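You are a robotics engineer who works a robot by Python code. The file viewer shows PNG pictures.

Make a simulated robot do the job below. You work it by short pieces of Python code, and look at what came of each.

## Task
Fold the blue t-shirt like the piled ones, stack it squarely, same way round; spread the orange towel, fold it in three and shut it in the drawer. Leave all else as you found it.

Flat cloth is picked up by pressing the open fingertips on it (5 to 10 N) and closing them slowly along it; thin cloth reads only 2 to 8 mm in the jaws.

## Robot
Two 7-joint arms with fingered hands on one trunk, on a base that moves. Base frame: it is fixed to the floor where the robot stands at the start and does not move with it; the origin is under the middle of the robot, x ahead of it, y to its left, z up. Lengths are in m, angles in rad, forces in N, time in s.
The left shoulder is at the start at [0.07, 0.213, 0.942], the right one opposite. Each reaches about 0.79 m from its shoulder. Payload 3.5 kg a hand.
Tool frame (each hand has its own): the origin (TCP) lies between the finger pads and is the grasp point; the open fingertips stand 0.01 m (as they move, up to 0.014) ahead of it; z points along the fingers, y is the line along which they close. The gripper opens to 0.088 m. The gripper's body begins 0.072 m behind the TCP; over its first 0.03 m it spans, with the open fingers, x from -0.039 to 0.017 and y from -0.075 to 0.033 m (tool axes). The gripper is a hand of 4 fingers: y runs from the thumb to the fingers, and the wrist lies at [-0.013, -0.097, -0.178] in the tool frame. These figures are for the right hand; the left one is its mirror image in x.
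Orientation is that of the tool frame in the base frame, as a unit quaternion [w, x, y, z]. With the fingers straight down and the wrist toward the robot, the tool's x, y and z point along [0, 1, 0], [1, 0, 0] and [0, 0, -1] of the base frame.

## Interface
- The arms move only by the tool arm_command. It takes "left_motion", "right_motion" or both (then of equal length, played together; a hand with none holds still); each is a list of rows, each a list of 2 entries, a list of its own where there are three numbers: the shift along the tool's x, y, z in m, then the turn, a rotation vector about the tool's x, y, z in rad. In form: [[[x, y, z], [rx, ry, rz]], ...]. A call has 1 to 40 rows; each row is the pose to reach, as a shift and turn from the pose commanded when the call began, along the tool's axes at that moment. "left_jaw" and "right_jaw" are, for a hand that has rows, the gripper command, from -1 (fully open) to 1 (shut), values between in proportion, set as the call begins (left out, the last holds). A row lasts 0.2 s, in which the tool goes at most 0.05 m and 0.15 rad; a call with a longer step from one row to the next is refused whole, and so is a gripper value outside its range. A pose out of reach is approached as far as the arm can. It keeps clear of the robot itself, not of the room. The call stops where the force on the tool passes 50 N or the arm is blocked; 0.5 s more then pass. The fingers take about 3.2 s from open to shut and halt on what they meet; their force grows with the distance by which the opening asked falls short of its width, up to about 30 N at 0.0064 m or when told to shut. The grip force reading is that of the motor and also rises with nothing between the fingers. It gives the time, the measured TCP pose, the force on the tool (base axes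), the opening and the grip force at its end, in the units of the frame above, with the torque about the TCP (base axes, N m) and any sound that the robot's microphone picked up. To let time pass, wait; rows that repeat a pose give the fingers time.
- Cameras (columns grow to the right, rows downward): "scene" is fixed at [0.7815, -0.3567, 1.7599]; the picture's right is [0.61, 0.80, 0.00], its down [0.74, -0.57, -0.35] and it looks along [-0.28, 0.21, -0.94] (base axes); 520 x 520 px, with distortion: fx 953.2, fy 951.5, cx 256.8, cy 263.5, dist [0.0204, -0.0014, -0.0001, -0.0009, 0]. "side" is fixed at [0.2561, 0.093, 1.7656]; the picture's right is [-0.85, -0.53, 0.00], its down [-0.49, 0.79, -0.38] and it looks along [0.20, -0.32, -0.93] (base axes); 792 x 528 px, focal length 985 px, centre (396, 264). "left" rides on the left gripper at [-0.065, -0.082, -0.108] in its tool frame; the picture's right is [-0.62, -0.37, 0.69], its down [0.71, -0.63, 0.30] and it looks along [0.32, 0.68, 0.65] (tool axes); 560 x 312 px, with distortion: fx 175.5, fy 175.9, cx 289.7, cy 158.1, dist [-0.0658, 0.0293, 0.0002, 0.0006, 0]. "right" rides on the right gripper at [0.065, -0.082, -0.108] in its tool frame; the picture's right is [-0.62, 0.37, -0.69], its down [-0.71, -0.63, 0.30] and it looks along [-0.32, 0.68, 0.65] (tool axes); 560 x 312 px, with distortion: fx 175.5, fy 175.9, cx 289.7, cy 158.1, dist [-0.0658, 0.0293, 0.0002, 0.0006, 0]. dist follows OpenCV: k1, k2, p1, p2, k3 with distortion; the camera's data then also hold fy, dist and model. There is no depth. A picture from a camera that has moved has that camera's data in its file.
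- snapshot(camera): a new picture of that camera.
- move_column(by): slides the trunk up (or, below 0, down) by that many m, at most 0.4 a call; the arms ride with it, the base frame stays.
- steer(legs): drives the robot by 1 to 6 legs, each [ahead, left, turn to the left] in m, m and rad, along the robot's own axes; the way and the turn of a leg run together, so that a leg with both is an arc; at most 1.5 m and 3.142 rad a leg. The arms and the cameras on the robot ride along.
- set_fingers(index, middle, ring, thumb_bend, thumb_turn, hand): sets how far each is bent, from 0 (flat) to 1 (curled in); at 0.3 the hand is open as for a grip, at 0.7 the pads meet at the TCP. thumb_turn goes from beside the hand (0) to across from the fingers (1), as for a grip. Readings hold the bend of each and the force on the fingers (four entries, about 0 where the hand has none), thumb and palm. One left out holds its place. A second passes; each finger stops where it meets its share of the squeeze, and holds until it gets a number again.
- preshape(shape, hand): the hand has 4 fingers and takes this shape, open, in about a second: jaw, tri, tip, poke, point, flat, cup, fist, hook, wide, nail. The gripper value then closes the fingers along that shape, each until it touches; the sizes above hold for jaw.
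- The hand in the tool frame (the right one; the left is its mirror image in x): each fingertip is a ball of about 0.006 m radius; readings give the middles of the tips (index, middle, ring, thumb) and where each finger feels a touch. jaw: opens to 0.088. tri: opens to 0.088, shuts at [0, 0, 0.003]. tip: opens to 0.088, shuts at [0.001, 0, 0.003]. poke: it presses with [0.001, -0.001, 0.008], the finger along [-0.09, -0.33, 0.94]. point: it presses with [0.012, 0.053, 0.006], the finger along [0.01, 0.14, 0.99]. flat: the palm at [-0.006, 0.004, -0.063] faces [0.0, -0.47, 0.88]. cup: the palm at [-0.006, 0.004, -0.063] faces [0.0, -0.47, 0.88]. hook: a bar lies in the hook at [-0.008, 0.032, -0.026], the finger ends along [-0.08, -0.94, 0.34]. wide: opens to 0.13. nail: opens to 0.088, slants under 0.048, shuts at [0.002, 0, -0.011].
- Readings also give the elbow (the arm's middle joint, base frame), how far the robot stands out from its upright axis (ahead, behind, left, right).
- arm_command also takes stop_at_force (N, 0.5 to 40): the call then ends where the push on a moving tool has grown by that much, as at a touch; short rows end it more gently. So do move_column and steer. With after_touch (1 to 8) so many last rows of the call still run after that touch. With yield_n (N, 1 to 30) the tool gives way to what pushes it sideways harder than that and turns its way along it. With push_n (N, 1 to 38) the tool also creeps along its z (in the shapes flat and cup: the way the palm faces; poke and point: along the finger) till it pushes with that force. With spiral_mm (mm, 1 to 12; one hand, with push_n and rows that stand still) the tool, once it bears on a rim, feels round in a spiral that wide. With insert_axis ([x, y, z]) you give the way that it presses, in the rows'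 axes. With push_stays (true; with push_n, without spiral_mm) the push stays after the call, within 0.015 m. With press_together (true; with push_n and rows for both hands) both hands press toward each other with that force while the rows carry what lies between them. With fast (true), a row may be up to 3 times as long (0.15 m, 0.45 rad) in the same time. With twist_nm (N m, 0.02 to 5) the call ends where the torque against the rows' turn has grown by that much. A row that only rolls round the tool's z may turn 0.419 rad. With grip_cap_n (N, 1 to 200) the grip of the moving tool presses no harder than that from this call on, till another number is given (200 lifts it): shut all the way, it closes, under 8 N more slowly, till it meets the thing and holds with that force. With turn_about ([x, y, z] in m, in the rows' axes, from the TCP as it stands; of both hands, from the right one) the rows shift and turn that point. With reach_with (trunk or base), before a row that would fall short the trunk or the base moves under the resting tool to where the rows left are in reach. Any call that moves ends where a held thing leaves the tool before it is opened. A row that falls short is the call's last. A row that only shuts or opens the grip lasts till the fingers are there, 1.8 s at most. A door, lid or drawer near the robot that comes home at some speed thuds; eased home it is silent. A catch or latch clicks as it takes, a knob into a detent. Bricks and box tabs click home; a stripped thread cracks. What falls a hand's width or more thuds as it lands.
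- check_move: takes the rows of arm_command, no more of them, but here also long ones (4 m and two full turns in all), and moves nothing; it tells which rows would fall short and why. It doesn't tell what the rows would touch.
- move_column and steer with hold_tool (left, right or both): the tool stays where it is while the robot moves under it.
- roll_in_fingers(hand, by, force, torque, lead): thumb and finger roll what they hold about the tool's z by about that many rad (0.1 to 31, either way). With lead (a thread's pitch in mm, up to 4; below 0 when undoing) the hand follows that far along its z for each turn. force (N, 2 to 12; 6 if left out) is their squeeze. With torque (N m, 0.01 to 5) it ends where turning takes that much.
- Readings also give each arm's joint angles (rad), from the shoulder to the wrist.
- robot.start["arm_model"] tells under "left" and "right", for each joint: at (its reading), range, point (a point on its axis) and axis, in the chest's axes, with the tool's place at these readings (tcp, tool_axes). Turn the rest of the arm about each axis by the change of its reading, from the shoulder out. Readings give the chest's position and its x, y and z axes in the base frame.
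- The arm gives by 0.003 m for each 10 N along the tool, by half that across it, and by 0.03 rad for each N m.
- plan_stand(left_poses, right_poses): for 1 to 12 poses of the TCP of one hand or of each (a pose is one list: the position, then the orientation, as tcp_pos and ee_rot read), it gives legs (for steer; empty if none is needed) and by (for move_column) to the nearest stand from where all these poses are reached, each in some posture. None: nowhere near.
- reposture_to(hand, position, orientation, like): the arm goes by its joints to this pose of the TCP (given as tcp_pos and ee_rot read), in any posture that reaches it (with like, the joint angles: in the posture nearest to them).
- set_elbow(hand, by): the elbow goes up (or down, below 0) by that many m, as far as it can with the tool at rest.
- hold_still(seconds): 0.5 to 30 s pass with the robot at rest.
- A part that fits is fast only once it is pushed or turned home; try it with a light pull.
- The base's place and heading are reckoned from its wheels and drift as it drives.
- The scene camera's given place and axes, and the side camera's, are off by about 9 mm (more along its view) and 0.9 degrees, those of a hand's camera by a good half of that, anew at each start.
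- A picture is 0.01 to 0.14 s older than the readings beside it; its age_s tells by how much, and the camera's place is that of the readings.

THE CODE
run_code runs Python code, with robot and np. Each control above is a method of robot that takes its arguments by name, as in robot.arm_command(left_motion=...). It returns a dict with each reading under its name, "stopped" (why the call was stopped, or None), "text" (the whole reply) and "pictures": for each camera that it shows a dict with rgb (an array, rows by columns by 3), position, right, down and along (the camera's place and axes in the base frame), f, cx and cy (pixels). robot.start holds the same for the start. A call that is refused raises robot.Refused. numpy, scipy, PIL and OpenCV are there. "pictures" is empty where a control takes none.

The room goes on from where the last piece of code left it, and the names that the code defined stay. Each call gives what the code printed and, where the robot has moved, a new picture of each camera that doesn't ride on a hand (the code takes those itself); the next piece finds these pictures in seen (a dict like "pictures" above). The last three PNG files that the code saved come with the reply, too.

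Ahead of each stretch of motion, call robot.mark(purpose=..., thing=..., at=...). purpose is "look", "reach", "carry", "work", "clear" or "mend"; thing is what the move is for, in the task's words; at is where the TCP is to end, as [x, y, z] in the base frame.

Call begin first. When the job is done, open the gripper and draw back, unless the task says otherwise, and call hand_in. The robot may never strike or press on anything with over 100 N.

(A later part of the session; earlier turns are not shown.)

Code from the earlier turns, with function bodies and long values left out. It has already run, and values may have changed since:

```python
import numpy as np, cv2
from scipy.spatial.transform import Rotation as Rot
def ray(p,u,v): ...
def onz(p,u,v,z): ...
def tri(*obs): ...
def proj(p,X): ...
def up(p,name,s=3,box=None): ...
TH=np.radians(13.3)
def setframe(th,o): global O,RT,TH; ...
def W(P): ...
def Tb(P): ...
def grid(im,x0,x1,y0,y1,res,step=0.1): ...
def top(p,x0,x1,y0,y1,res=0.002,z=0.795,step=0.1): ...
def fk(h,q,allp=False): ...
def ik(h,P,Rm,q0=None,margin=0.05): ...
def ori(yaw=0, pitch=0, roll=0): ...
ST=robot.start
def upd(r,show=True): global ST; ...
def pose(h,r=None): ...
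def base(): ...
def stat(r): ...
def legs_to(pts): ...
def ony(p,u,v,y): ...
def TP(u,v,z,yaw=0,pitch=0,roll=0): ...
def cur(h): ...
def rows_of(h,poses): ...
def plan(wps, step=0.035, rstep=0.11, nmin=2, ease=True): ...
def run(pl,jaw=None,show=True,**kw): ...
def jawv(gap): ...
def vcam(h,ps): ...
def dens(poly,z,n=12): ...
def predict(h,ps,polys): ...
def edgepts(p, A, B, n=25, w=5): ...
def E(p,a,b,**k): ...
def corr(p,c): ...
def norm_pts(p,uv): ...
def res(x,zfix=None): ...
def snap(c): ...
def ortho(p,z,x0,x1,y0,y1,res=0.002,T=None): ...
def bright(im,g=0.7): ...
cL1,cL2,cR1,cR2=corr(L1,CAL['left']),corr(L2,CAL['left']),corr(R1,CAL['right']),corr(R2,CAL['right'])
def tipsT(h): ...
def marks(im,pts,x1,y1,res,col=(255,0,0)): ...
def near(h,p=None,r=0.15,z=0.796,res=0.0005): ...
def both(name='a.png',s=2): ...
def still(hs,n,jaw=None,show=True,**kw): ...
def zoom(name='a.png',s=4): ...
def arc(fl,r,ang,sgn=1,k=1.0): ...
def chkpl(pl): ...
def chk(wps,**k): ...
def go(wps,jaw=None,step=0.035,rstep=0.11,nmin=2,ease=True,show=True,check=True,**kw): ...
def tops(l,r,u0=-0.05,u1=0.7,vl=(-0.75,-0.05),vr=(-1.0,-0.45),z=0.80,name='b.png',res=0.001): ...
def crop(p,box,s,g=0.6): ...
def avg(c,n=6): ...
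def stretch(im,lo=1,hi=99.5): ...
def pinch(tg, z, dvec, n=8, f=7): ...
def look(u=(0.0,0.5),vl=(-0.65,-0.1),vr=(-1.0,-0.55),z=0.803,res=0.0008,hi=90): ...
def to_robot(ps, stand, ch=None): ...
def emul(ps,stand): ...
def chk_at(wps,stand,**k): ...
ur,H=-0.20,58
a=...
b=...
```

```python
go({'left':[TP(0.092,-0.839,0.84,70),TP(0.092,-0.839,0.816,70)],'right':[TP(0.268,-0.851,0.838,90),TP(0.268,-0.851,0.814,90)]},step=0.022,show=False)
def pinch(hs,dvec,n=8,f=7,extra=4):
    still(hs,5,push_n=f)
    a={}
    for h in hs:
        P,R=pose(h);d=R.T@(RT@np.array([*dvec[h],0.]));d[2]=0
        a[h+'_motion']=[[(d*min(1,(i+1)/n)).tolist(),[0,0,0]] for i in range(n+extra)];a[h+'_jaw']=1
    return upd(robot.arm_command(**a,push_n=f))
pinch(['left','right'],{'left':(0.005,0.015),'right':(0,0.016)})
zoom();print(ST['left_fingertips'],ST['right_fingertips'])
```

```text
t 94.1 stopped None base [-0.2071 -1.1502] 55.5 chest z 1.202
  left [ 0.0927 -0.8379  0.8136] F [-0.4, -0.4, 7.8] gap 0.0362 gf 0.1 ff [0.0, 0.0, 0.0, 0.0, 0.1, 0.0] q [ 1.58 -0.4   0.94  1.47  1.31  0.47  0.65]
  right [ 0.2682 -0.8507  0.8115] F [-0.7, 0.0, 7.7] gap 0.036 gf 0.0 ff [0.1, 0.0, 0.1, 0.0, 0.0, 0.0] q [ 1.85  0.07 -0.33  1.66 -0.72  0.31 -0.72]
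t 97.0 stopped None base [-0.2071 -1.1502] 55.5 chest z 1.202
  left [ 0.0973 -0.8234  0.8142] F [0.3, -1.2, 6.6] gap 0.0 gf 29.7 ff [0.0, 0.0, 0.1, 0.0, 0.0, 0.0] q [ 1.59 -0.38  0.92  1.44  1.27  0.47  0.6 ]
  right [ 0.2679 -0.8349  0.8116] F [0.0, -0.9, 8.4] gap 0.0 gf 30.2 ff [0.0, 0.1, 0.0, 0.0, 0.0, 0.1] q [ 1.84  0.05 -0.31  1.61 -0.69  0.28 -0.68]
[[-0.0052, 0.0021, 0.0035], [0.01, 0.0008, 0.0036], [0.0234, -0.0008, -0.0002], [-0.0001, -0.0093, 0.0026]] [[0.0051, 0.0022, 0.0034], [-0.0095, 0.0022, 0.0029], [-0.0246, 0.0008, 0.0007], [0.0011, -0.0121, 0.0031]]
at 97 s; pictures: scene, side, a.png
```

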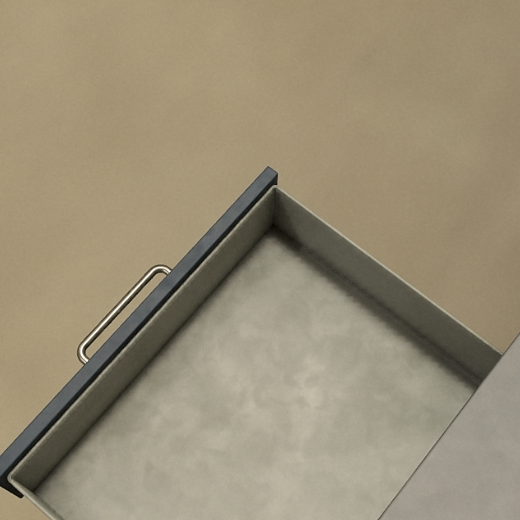

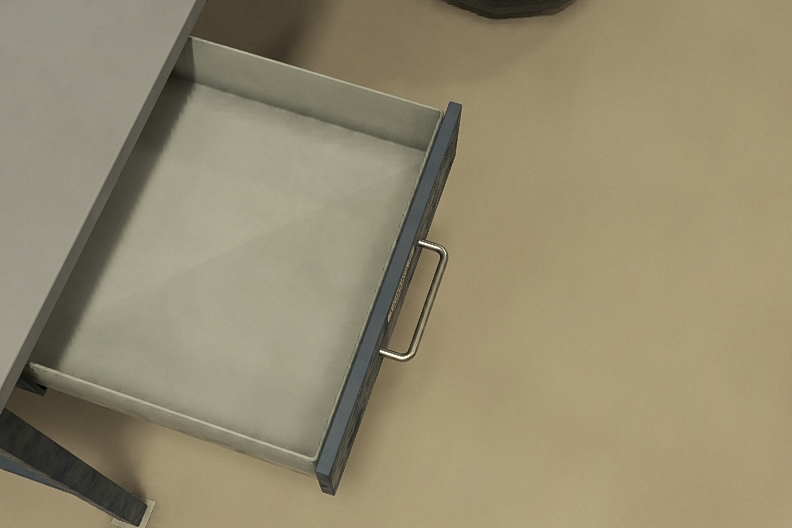

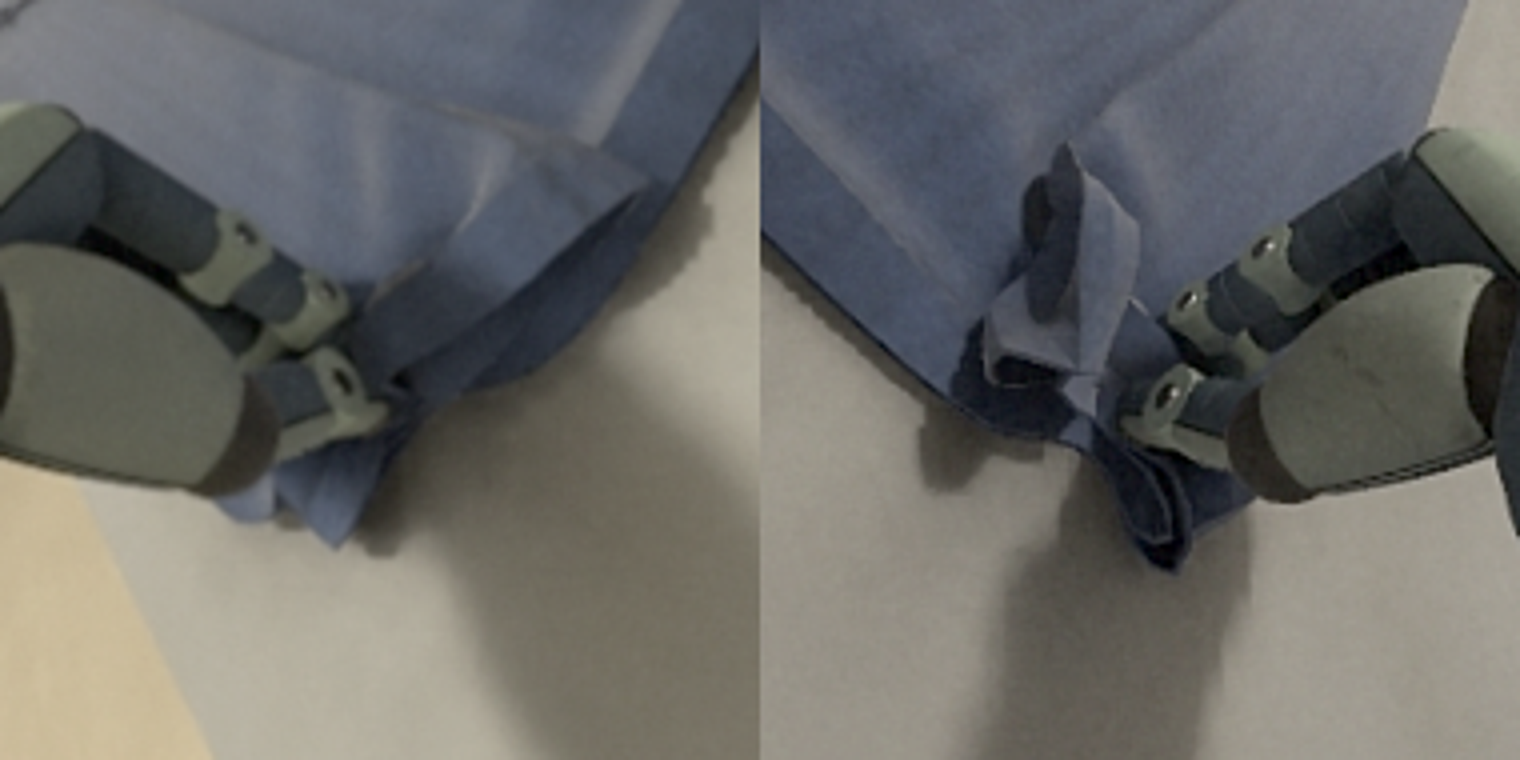

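```python
robot.mark(purpose='work',thing='blue t-shirt',at=W([0.29,-0.27,0.83]).tolist())
go({'left':[TP(0.100,-0.805,0.85,70),TP(0.114,-0.725,0.975,72)],'right':[TP(0.272,-0.815,0.848,90),TP(0.288,-0.728,0.973,90)]},step=0.025)
l,r=look((-0.05,0.45),(-1.0,-0.1),(-1.0,-0.4),res=0.0012)
```

```text
t 100.0 stopped None base [-0.2071 -1.1502] 55.5 chest z 1.2013
  left [ 0.1149 -0.7247  0.9723] F [-0.1, -0.4, 0.0] gap 0.0 gf 30.0 ff [0.0, 0.0, 0.0, 0.1, 0.0, 0.0] q [ 1.99 -0.16  1.06  1.48  1.25  0.14  0.34]
  right [ 0.289  -0.7284  0.9703] F [-0.2, 0.3, -0.4] gap 0.0 gf 30.1 ff [0.0, 0.1, 0.1, 0.0, 0.0, 0.0] q [ 2.14 -0.04 -0.26  1.38 -0.62 -0.14 -0.35]
at 100 s; pictures: scene, side, a.png, b.png
```

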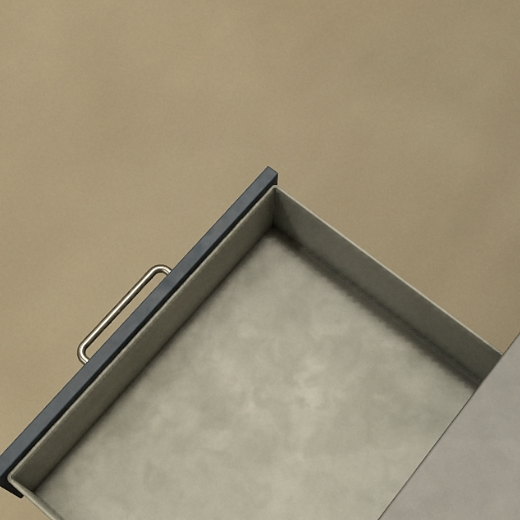

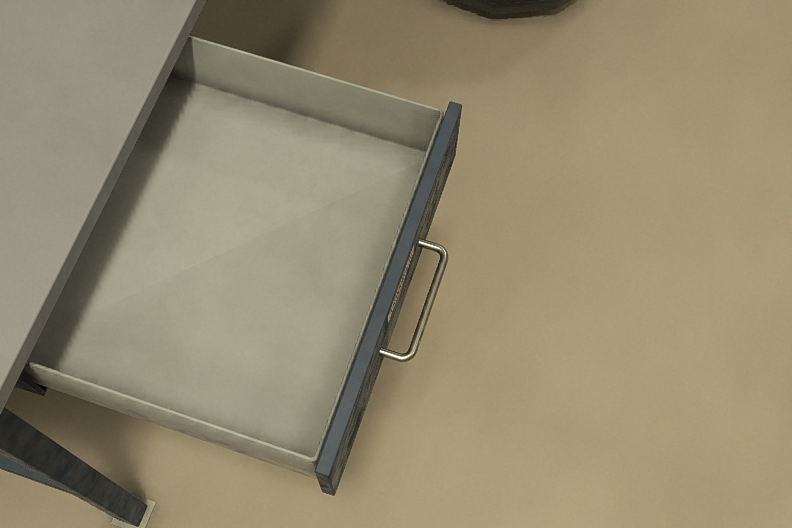

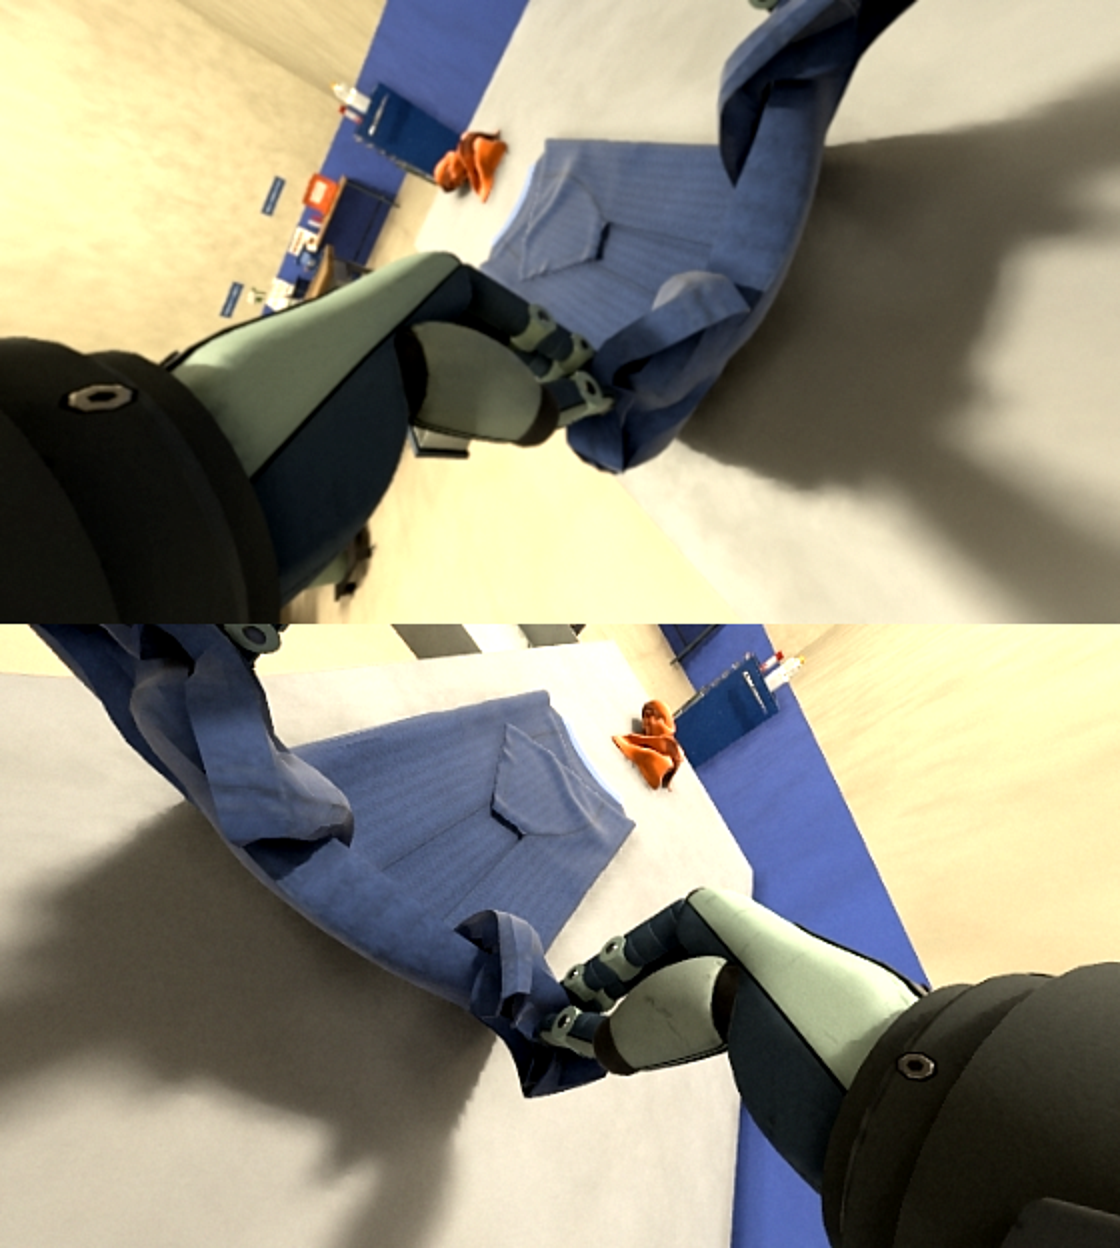

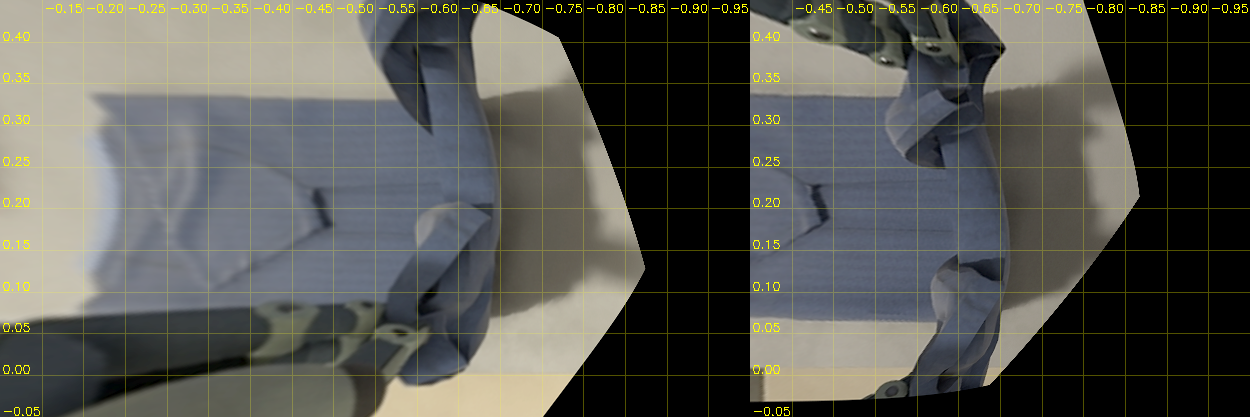

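```python
p,a=base()
upd(robot.steer(legs=legs_to([(p[0],p[1]+0.365,np.degrees(a))])))
l,r=look((-0.05,0.45),(-0.7,-0.1),(-0.7,-0.1),res=0.001)
wl=[TP(0.114,-0.30,0.90,75),TP(0.114,-0.264,0.832,78)];wr=[TP(0.290,-0.30,0.90,90),TP(0.290,-0.264,0.830,90)]
chk({'left':wl,'right':wr})
```

```text
t 103.1 stopped None base [-0.2084 -0.7794] 54.9 chest z 1.2009
  left [ 0.116  -0.3553  0.9717] F [-0.3, -0.2, -0.2] gap 0.0 gf 30.2 ff [0.1, 0.0, 0.0, 0.1, 0.0, 0.1] q [ 1.99 -0.16  1.06  1.48  1.25  0.14  0.34]
  right [ 0.2894 -0.3597  0.9694] F [-0.3, 0.1, 0.5] gap 0.0 gf 29.9 ff [0.0, 0.0, 0.1, 0.0, 0.0, 0.0] q [ 2.14 -0.04 -0.26  1.38 -0.62 -0.14 -0.35]
6 rows: right hand would fall short: row 6 (row 6: the arm is stretched; short by 0.006 m and 0.0 rad; the last pose is in reach with the trunk moved by -0.05 m; with reach_with the robot looks for a place from which the rows are in reach)
at 104 s; pictures: scene, side, a.png, b.png
```

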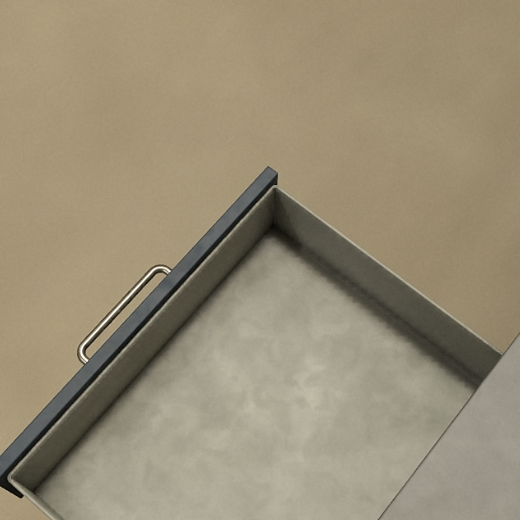

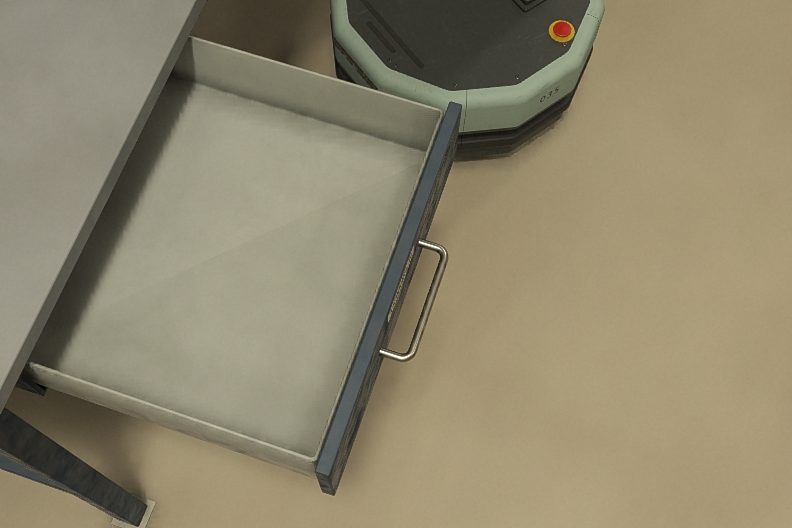

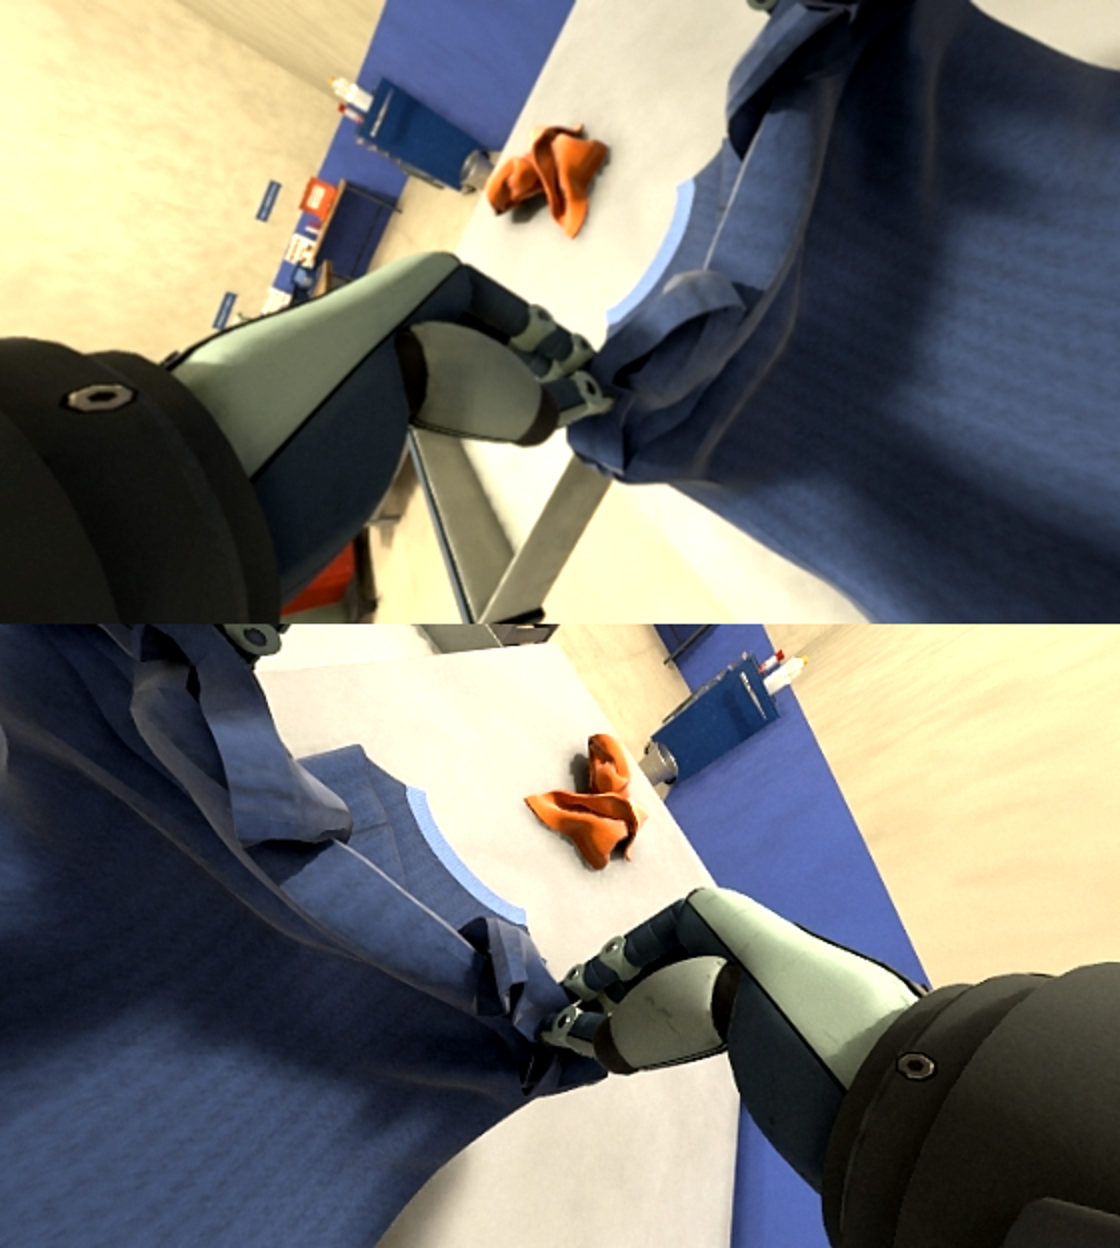

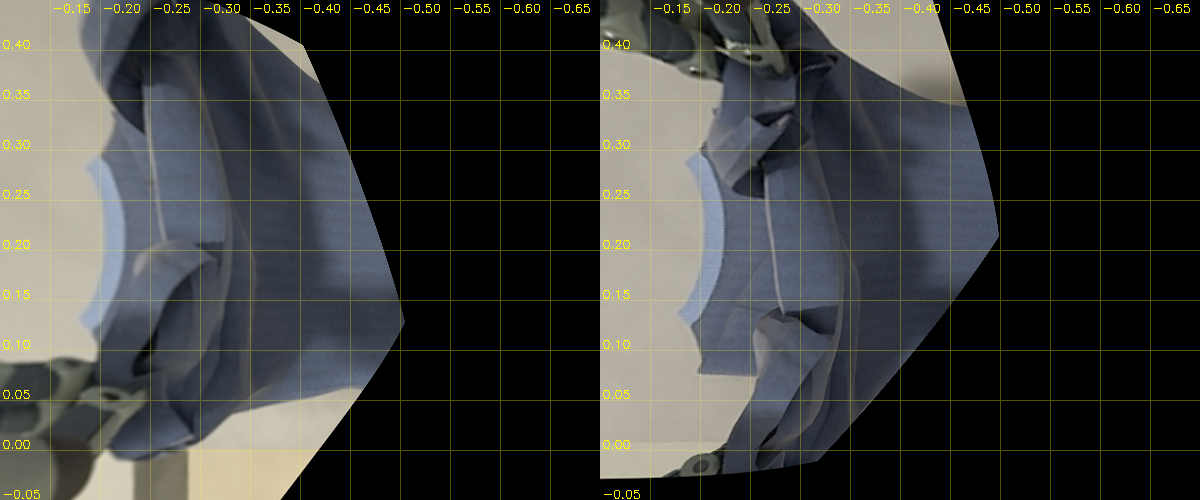

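```python
upd(robot.steer(legs=legs_to([(-0.20,-0.68,55)]),hold_tool='both'))
wl=[TP(0.121,-0.30,0.90,75,-5),TP(0.123,-0.262,0.830,78,-10)];wr=[TP(0.297,-0.30,0.90,90,-5),TP(0.299,-0.262,0.828,90,-10)]
go({'left':wl,'right':wr},step=0.02)
l,r=look((-0.05,0.45),(-0.6,-0.1),(-0.6,-0.1),res=0.0008)
```

```text
t 109.2 stopped None base [-0.2005 -0.6754] 54.9 chest z 1.2014
  left [ 0.1168 -0.3531  0.9724] F [-0.2, -0.1, -0.1] gap 0.0 gf 29.9 ff [0.0, 0.0, 0.1, 0.1, 0.0, 0.0] q [ 2.04 -0.32  1.18  1.63  1.4   0.1   0.64]
  right [ 0.2912 -0.3587  0.9693] F [-0.2, 0.6, 0.0] gap 0.0 gf 29.8 ff [0.1, 0.1, 0.0, 0.1, 0.1, 0.1] q [ 2.3   0.01 -0.39  1.8  -0.73  0.02 -0.61]
t 111.7 stopped None base [-0.2005 -0.6756] 54.9 chest z 1.2011
  left [ 0.1231 -0.2625  0.8303] F [-0.1, -0.1, 1.0] gap 0.0 gf 30.2 ff [0.0, 0.1, 0.0, 0.0, 0.0, 0.1] q [ 1.68 -0.27  0.84  1.2   1.04  0.09  0.36]
  right [ 0.2984 -0.2628  0.8282] F [-0.1, -0.3, 1.1] gap 0.0 gf 30.1 ff [0.1, 0.1, 0.0, 0.1, 0.0, 0.1] q [ 1.74 -0.04 -0.22  1.04 -0.48 -0.24 -0.33]
at 112 s; pictures: scene, side, a.png, b.png
```

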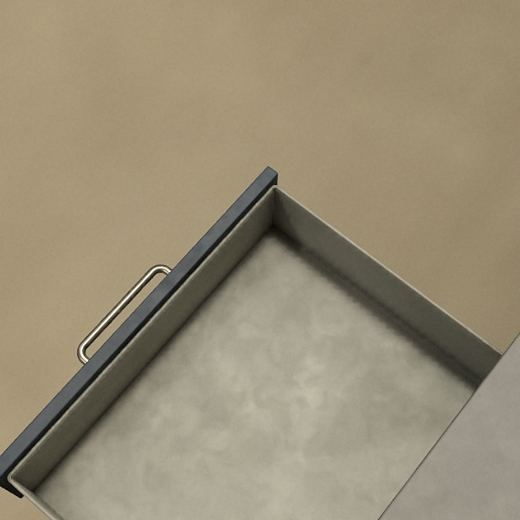

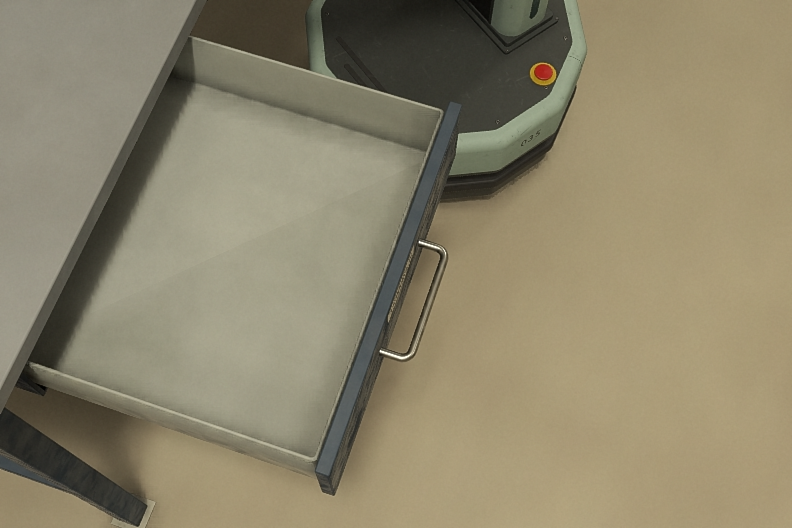

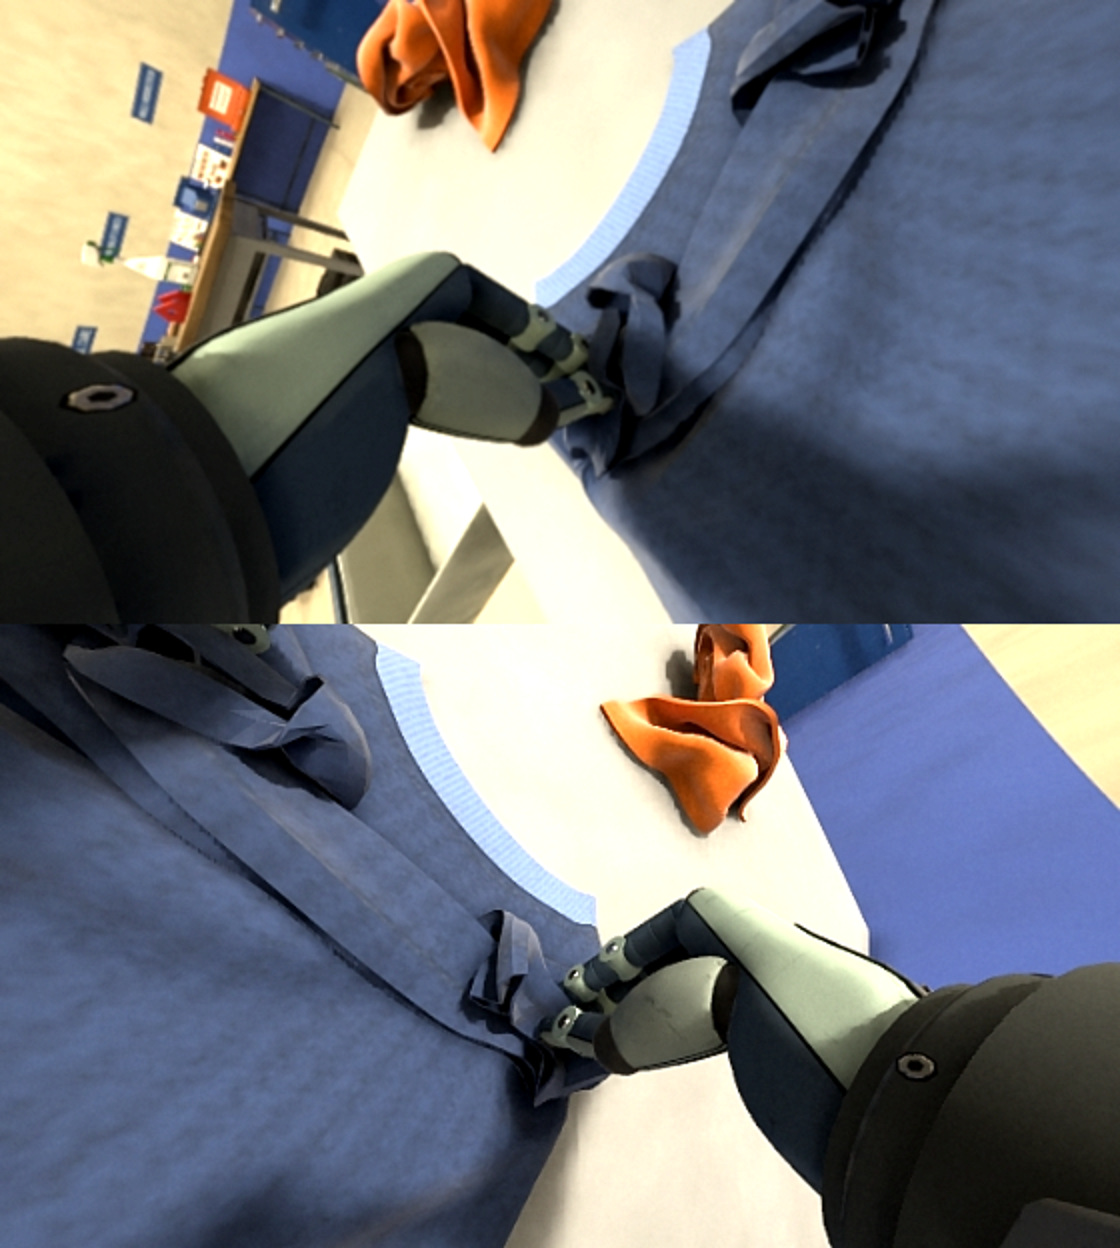

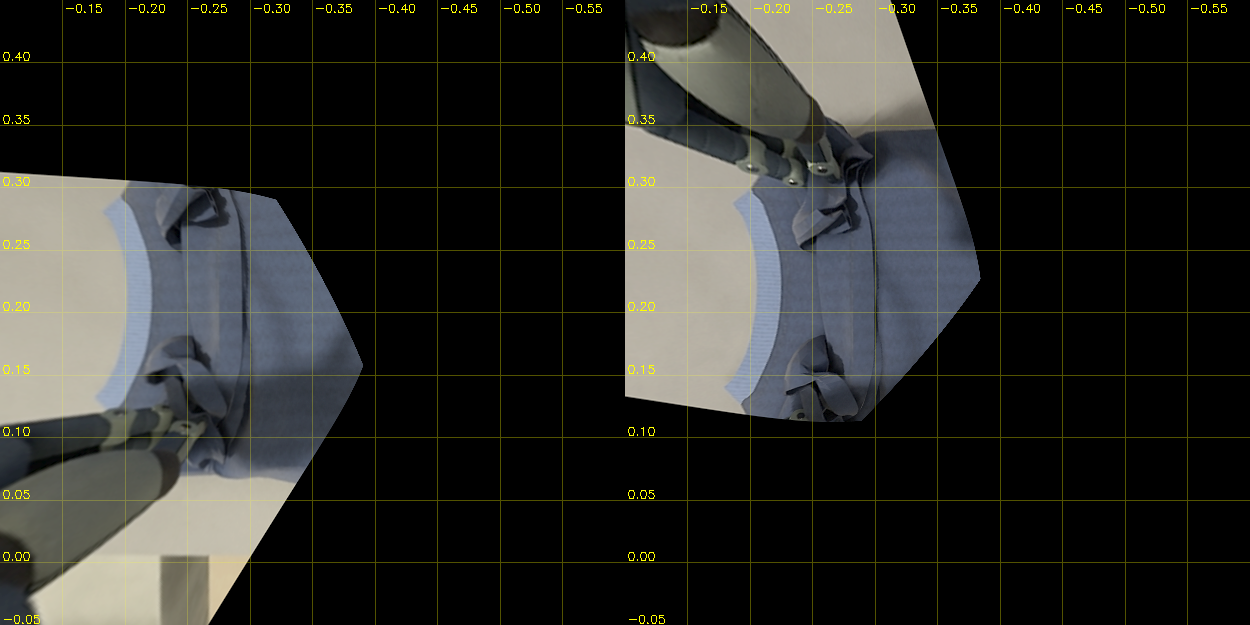

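```python
robot.mark(purpose='clear',thing='blue t-shirt',at=W([0.295,-0.34,0.87]).tolist())
go({'left':[TP(0.124,-0.252,0.831,78,-10),TP(0.126,-0.238,0.834,78,-6)],'right':[TP(0.299,-0.252,0.829,90,-10),TP(0.299,-0.238,0.832,90,-6)]},jaw={'left':jawv(0.04),'right':jawv(0.04)},nmin=9,ease=False)
go({'left':[TP(0.126,-0.232,0.87,78,0),TP(0.12,-0.33,0.89,75,0)],'right':[TP(0.299,-0.232,0.868,90,0),TP(0.295,-0.33,0.89,90,0)]},step=0.025)
l,r=look((-0.05,0.45),(-0.6,-0.1),(-0.6,-0.1),res=0.0008,z=0.812)
```

```text
t 114.2 stopped None base [-0.2005 -0.6756] 54.9 chest z 1.2011
  left [ 0.1263 -0.2379  0.8336] F [-0.4, 0.0, -0.4] gap 0.0397 gf 0.0 ff [0.0, 0.1, 0.0, 0.0, 0.1, 0.0] q [ 1.68 -0.27  0.8   1.15  1.03  0.1   0.34]
  right [ 0.2989 -0.2373  0.8316] F [-0.2, 0.1, 0.5] gap 0.0406 gf 0.2 ff [0.0, 0.0, 0.0, 0.0, 0.0, 0.0] q [ 1.7  -0.02 -0.19  0.93 -0.49 -0.24 -0.32]
t 116.2 stopped None base [-0.2005 -0.6756] 54.9 chest z 1.202
  left [ 0.1197 -0.3302  0.8887] F [-0.7, -0.2, -0.2] gap 0.0397 gf 0.1 ff [0.0, 0.0, 0.0, 0.1, 0.0, 0.0] q [ 1.84 -0.39  0.98  1.48  1.3   0.22  0.66]
  right [ 0.2959 -0.3301  0.8905] F [-0.1, 0.0, 0.2] gap 0.0406 gf 0.0 ff [0.0, 0.0, 0.1, 0.0, 0.0, 0.0] q [ 2.04  0.03 -0.31  1.59 -0.67  0.09 -0.59]
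at 116 s; pictures: scene, side, a.png, b.png
```

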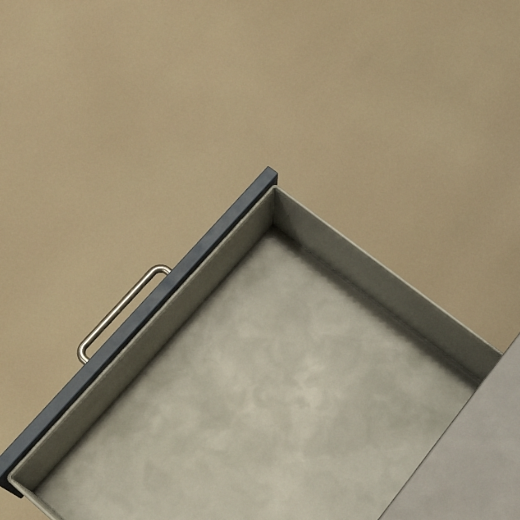

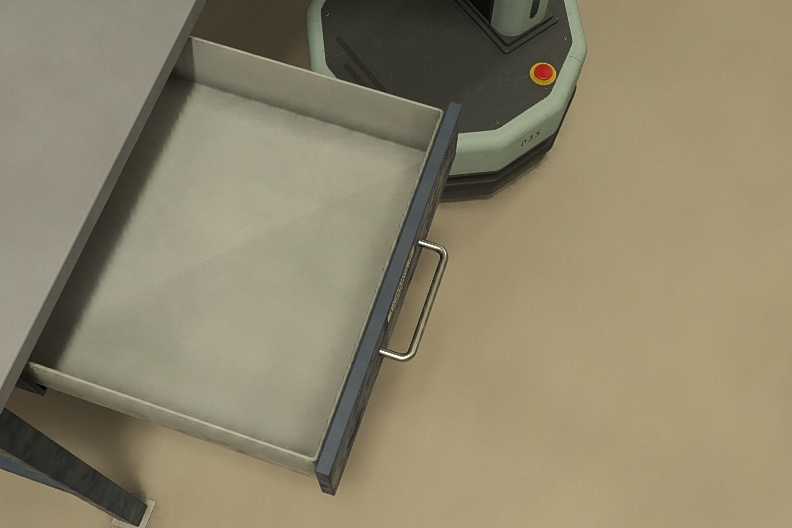

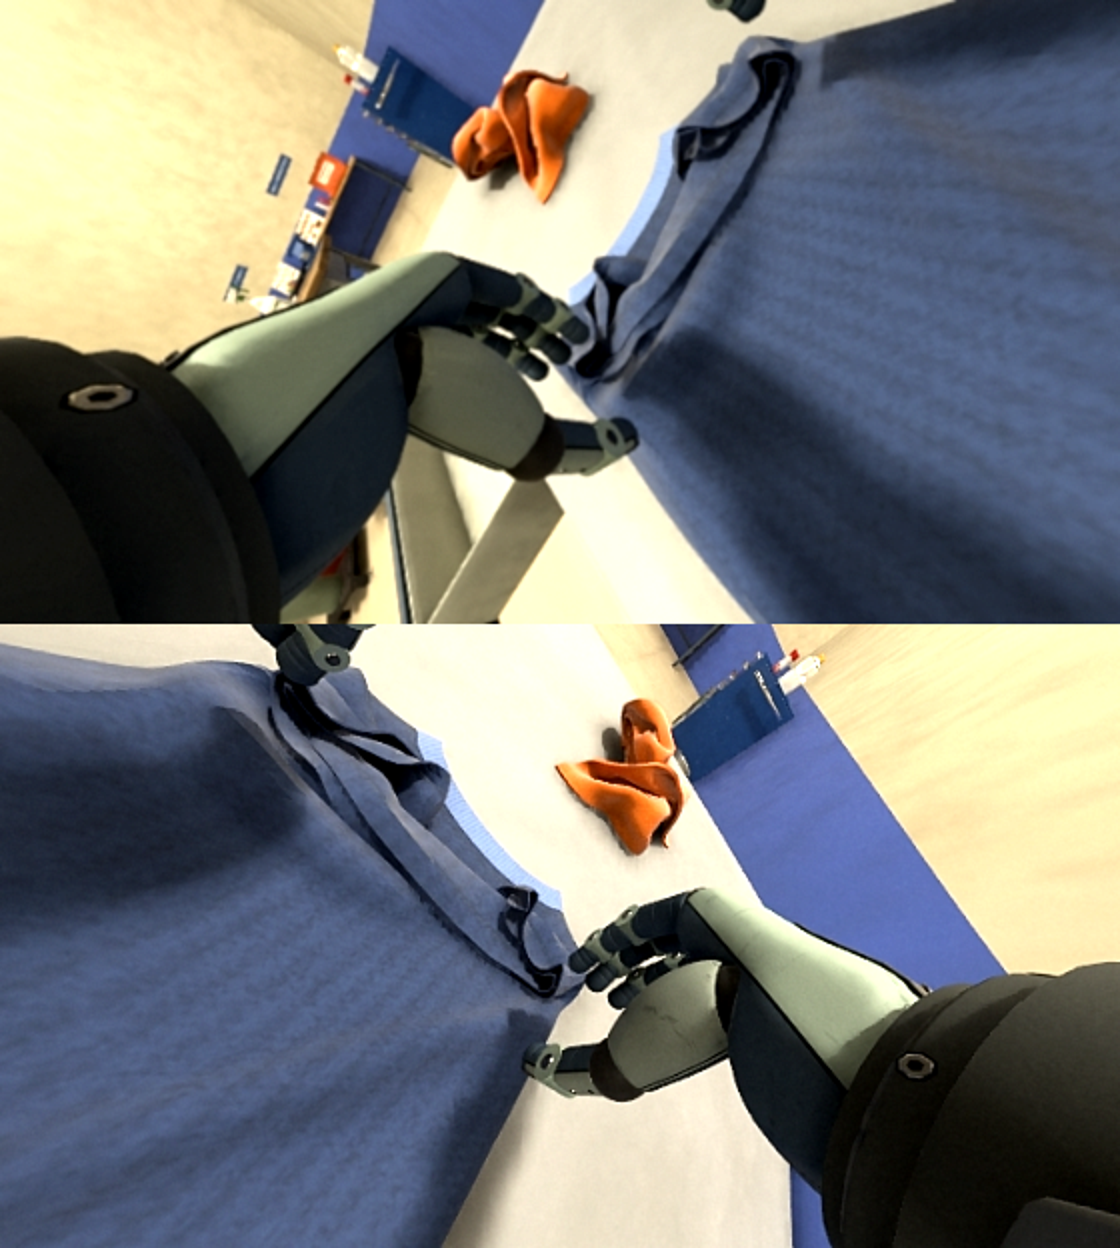

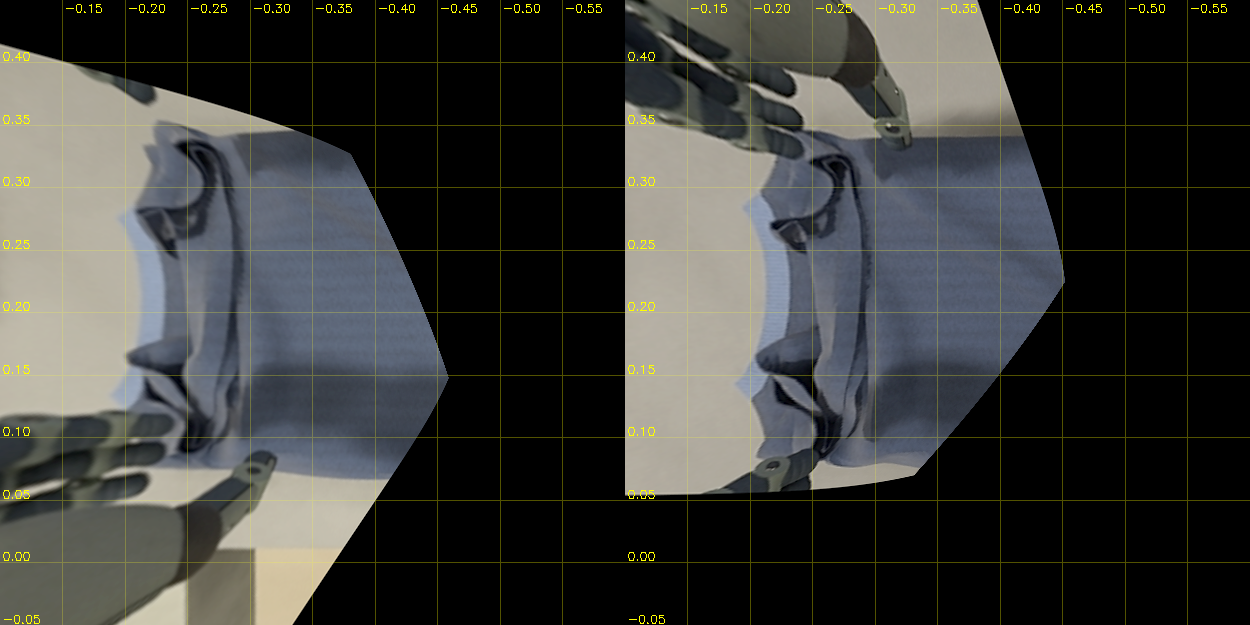

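```python
robot.mark(purpose='work',thing='blue t-shirt',at=W([0.295,-0.215,0.825]).tolist())
wl=[TP(0.122,-0.335,0.84,75),TP(0.123,-0.325,0.828,75),TP(0.124,-0.30,0.827,76),TP(0.126,-0.215,0.826,80)]
wr=[TP(0.293,-0.335,0.838,90),TP(0.293,-0.325,0.826,90),TP(0.293,-0.30,0.825,90),TP(0.293,-0.215,0.824,90)]
go({'left':wl,'right':wr},step=0.013)
l,r=look((-0.05,0.45),(-0.5,-0.05),(-0.5,-0.05),res=0.0008,z=0.812)
```

```text
t 119.8 stopped None base [-0.2005 -0.6756] 54.9 chest z 1.2018
  left [ 0.1262 -0.2149  0.8268] F [-0.4, -0.3, 0.0] gap 0.0397 gf 0.1 ff [0.1, 0.1, 0.0, 0.0, 0.0, 0.0] q [ 1.61 -0.28  0.82  1.08  1.09  0.25  0.32]
  right [ 0.2932 -0.2154  0.8229] F [-0.3, 0.4, 0.5] gap 0.0406 gf 0.1 ff [0.1, 0.1, 0.0, 0.0, 0.0, 0.0] q [ 1.65 -0.02 -0.15  0.9  -0.47 -0.14 -0.34]
at 120 s; pictures: scene, side, a.png, b.png
```

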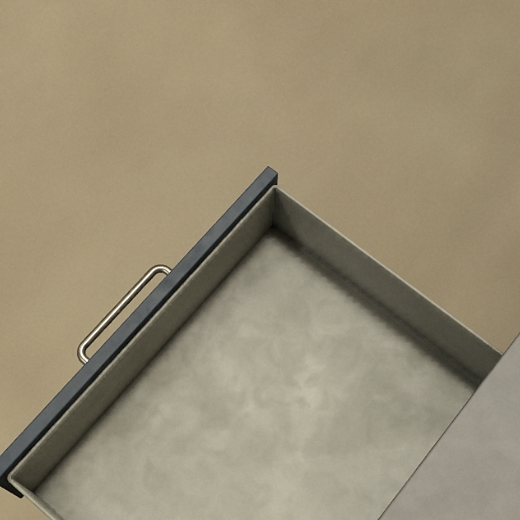

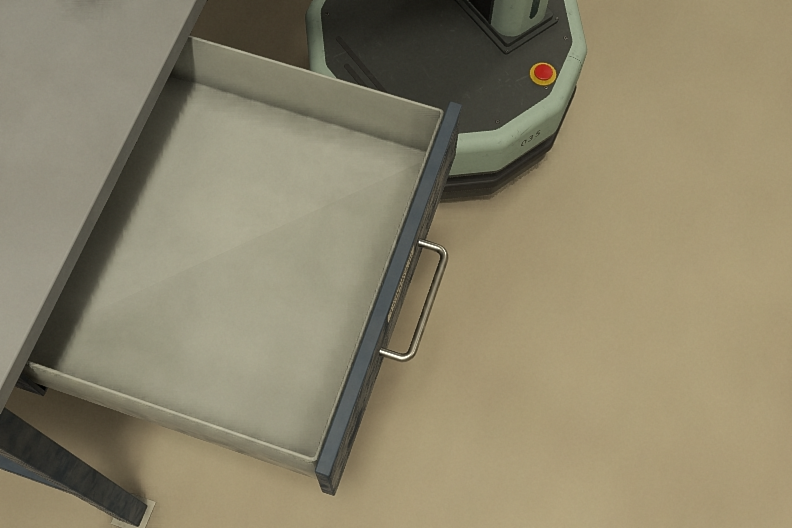

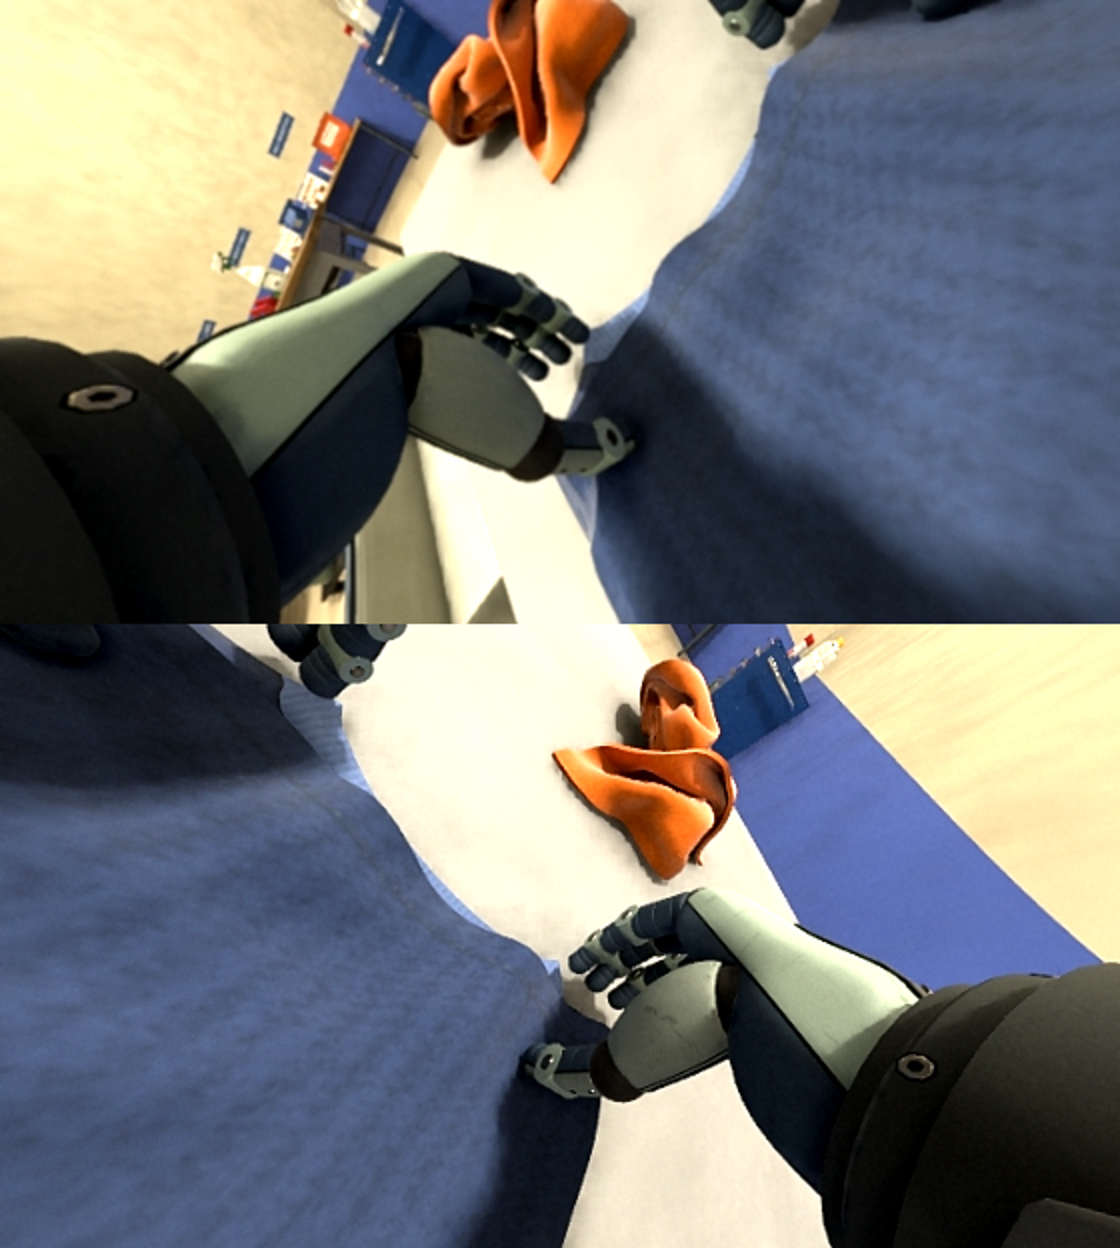

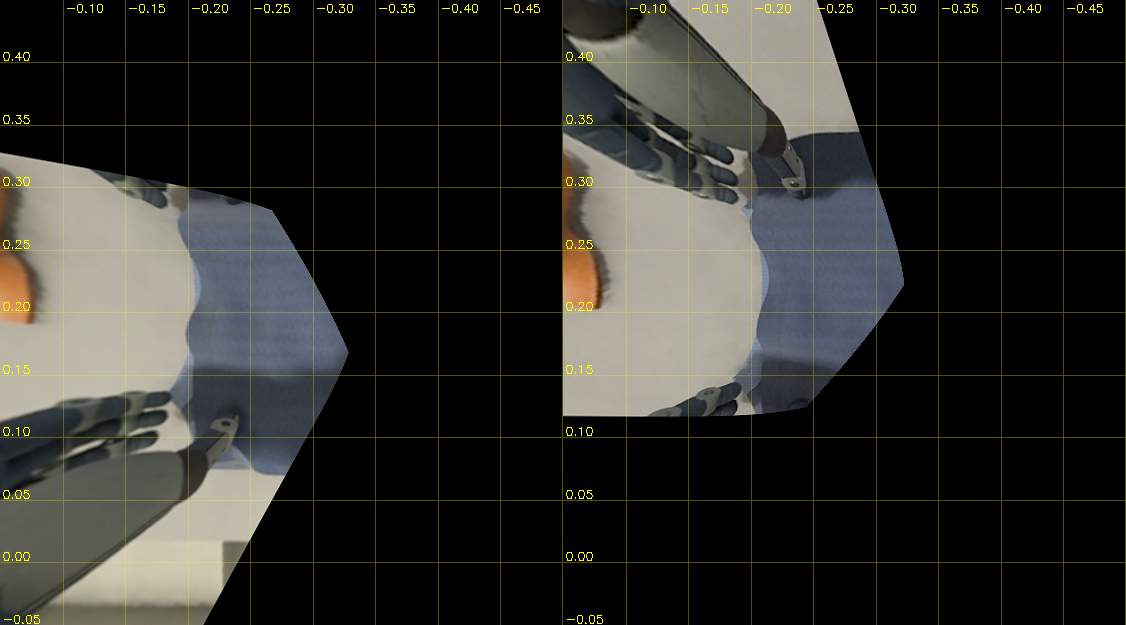

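```python
robot.mark(purpose='reach',thing='blue t-shirt',at=W([0.303,-0.247,0.815]).tolist())
wl=[TP(0.124,-0.222,0.842,84),TP(0.119,-0.243,0.842,88),TP(0.118,-0.247,0.826,88)]
wr=[TP(0.295,-0.222,0.840,90),TP(0.302,-0.243,0.840,90),TP(0.303,-0.247,0.824,90)]
go({'left':wl,'right':wr},jaw={'left':jawv(0.052),'right':jawv(0.052)},step=0.012)
l,r=look((-0.05,0.45),(-0.5,-0.05),(-0.5,-0.05),res=0.0008,z=0.812)
print(tipsT('left'),tipsT('right'))
```

```text
t 121.5 stopped None base [-0.2005 -0.6756] 54.9 chest z 1.2019
  left [ 0.1184 -0.2482  0.8259] F [-0.5, -0.3, 0.2] gap 0.0506 gf 0.2 ff [0.0, 0.0, 0.1, 0.0, 0.1, 0.1] q [ 1.59 -0.34  0.87  1.08  1.24  0.24  0.52]
  right [ 0.3029 -0.2476  0.8241] F [-0.2, 0.3, 0.5] gap 0.0509 gf 0.0 ff [0.1, 0.0, 0.0, 0.0, 0.0, 0.0] q [ 1.71  0.02 -0.18  1.06 -0.53 -0.06 -0.41]
[[ 0.1248 -0.217   0.8223]
 [ 0.1103 -0.2155  0.8233]
 [ 0.0969 -0.2154  0.8255]
 [ 0.1176 -0.2797  0.8233]] [[ 0.2978 -0.2157  0.8217]
 [ 0.312  -0.2154  0.8217]
 [ 0.3274 -0.2161  0.8239]
 [ 0.3029 -0.2806  0.8207]]
at 121 s; pictures: scene, side, a.png, b.png
```

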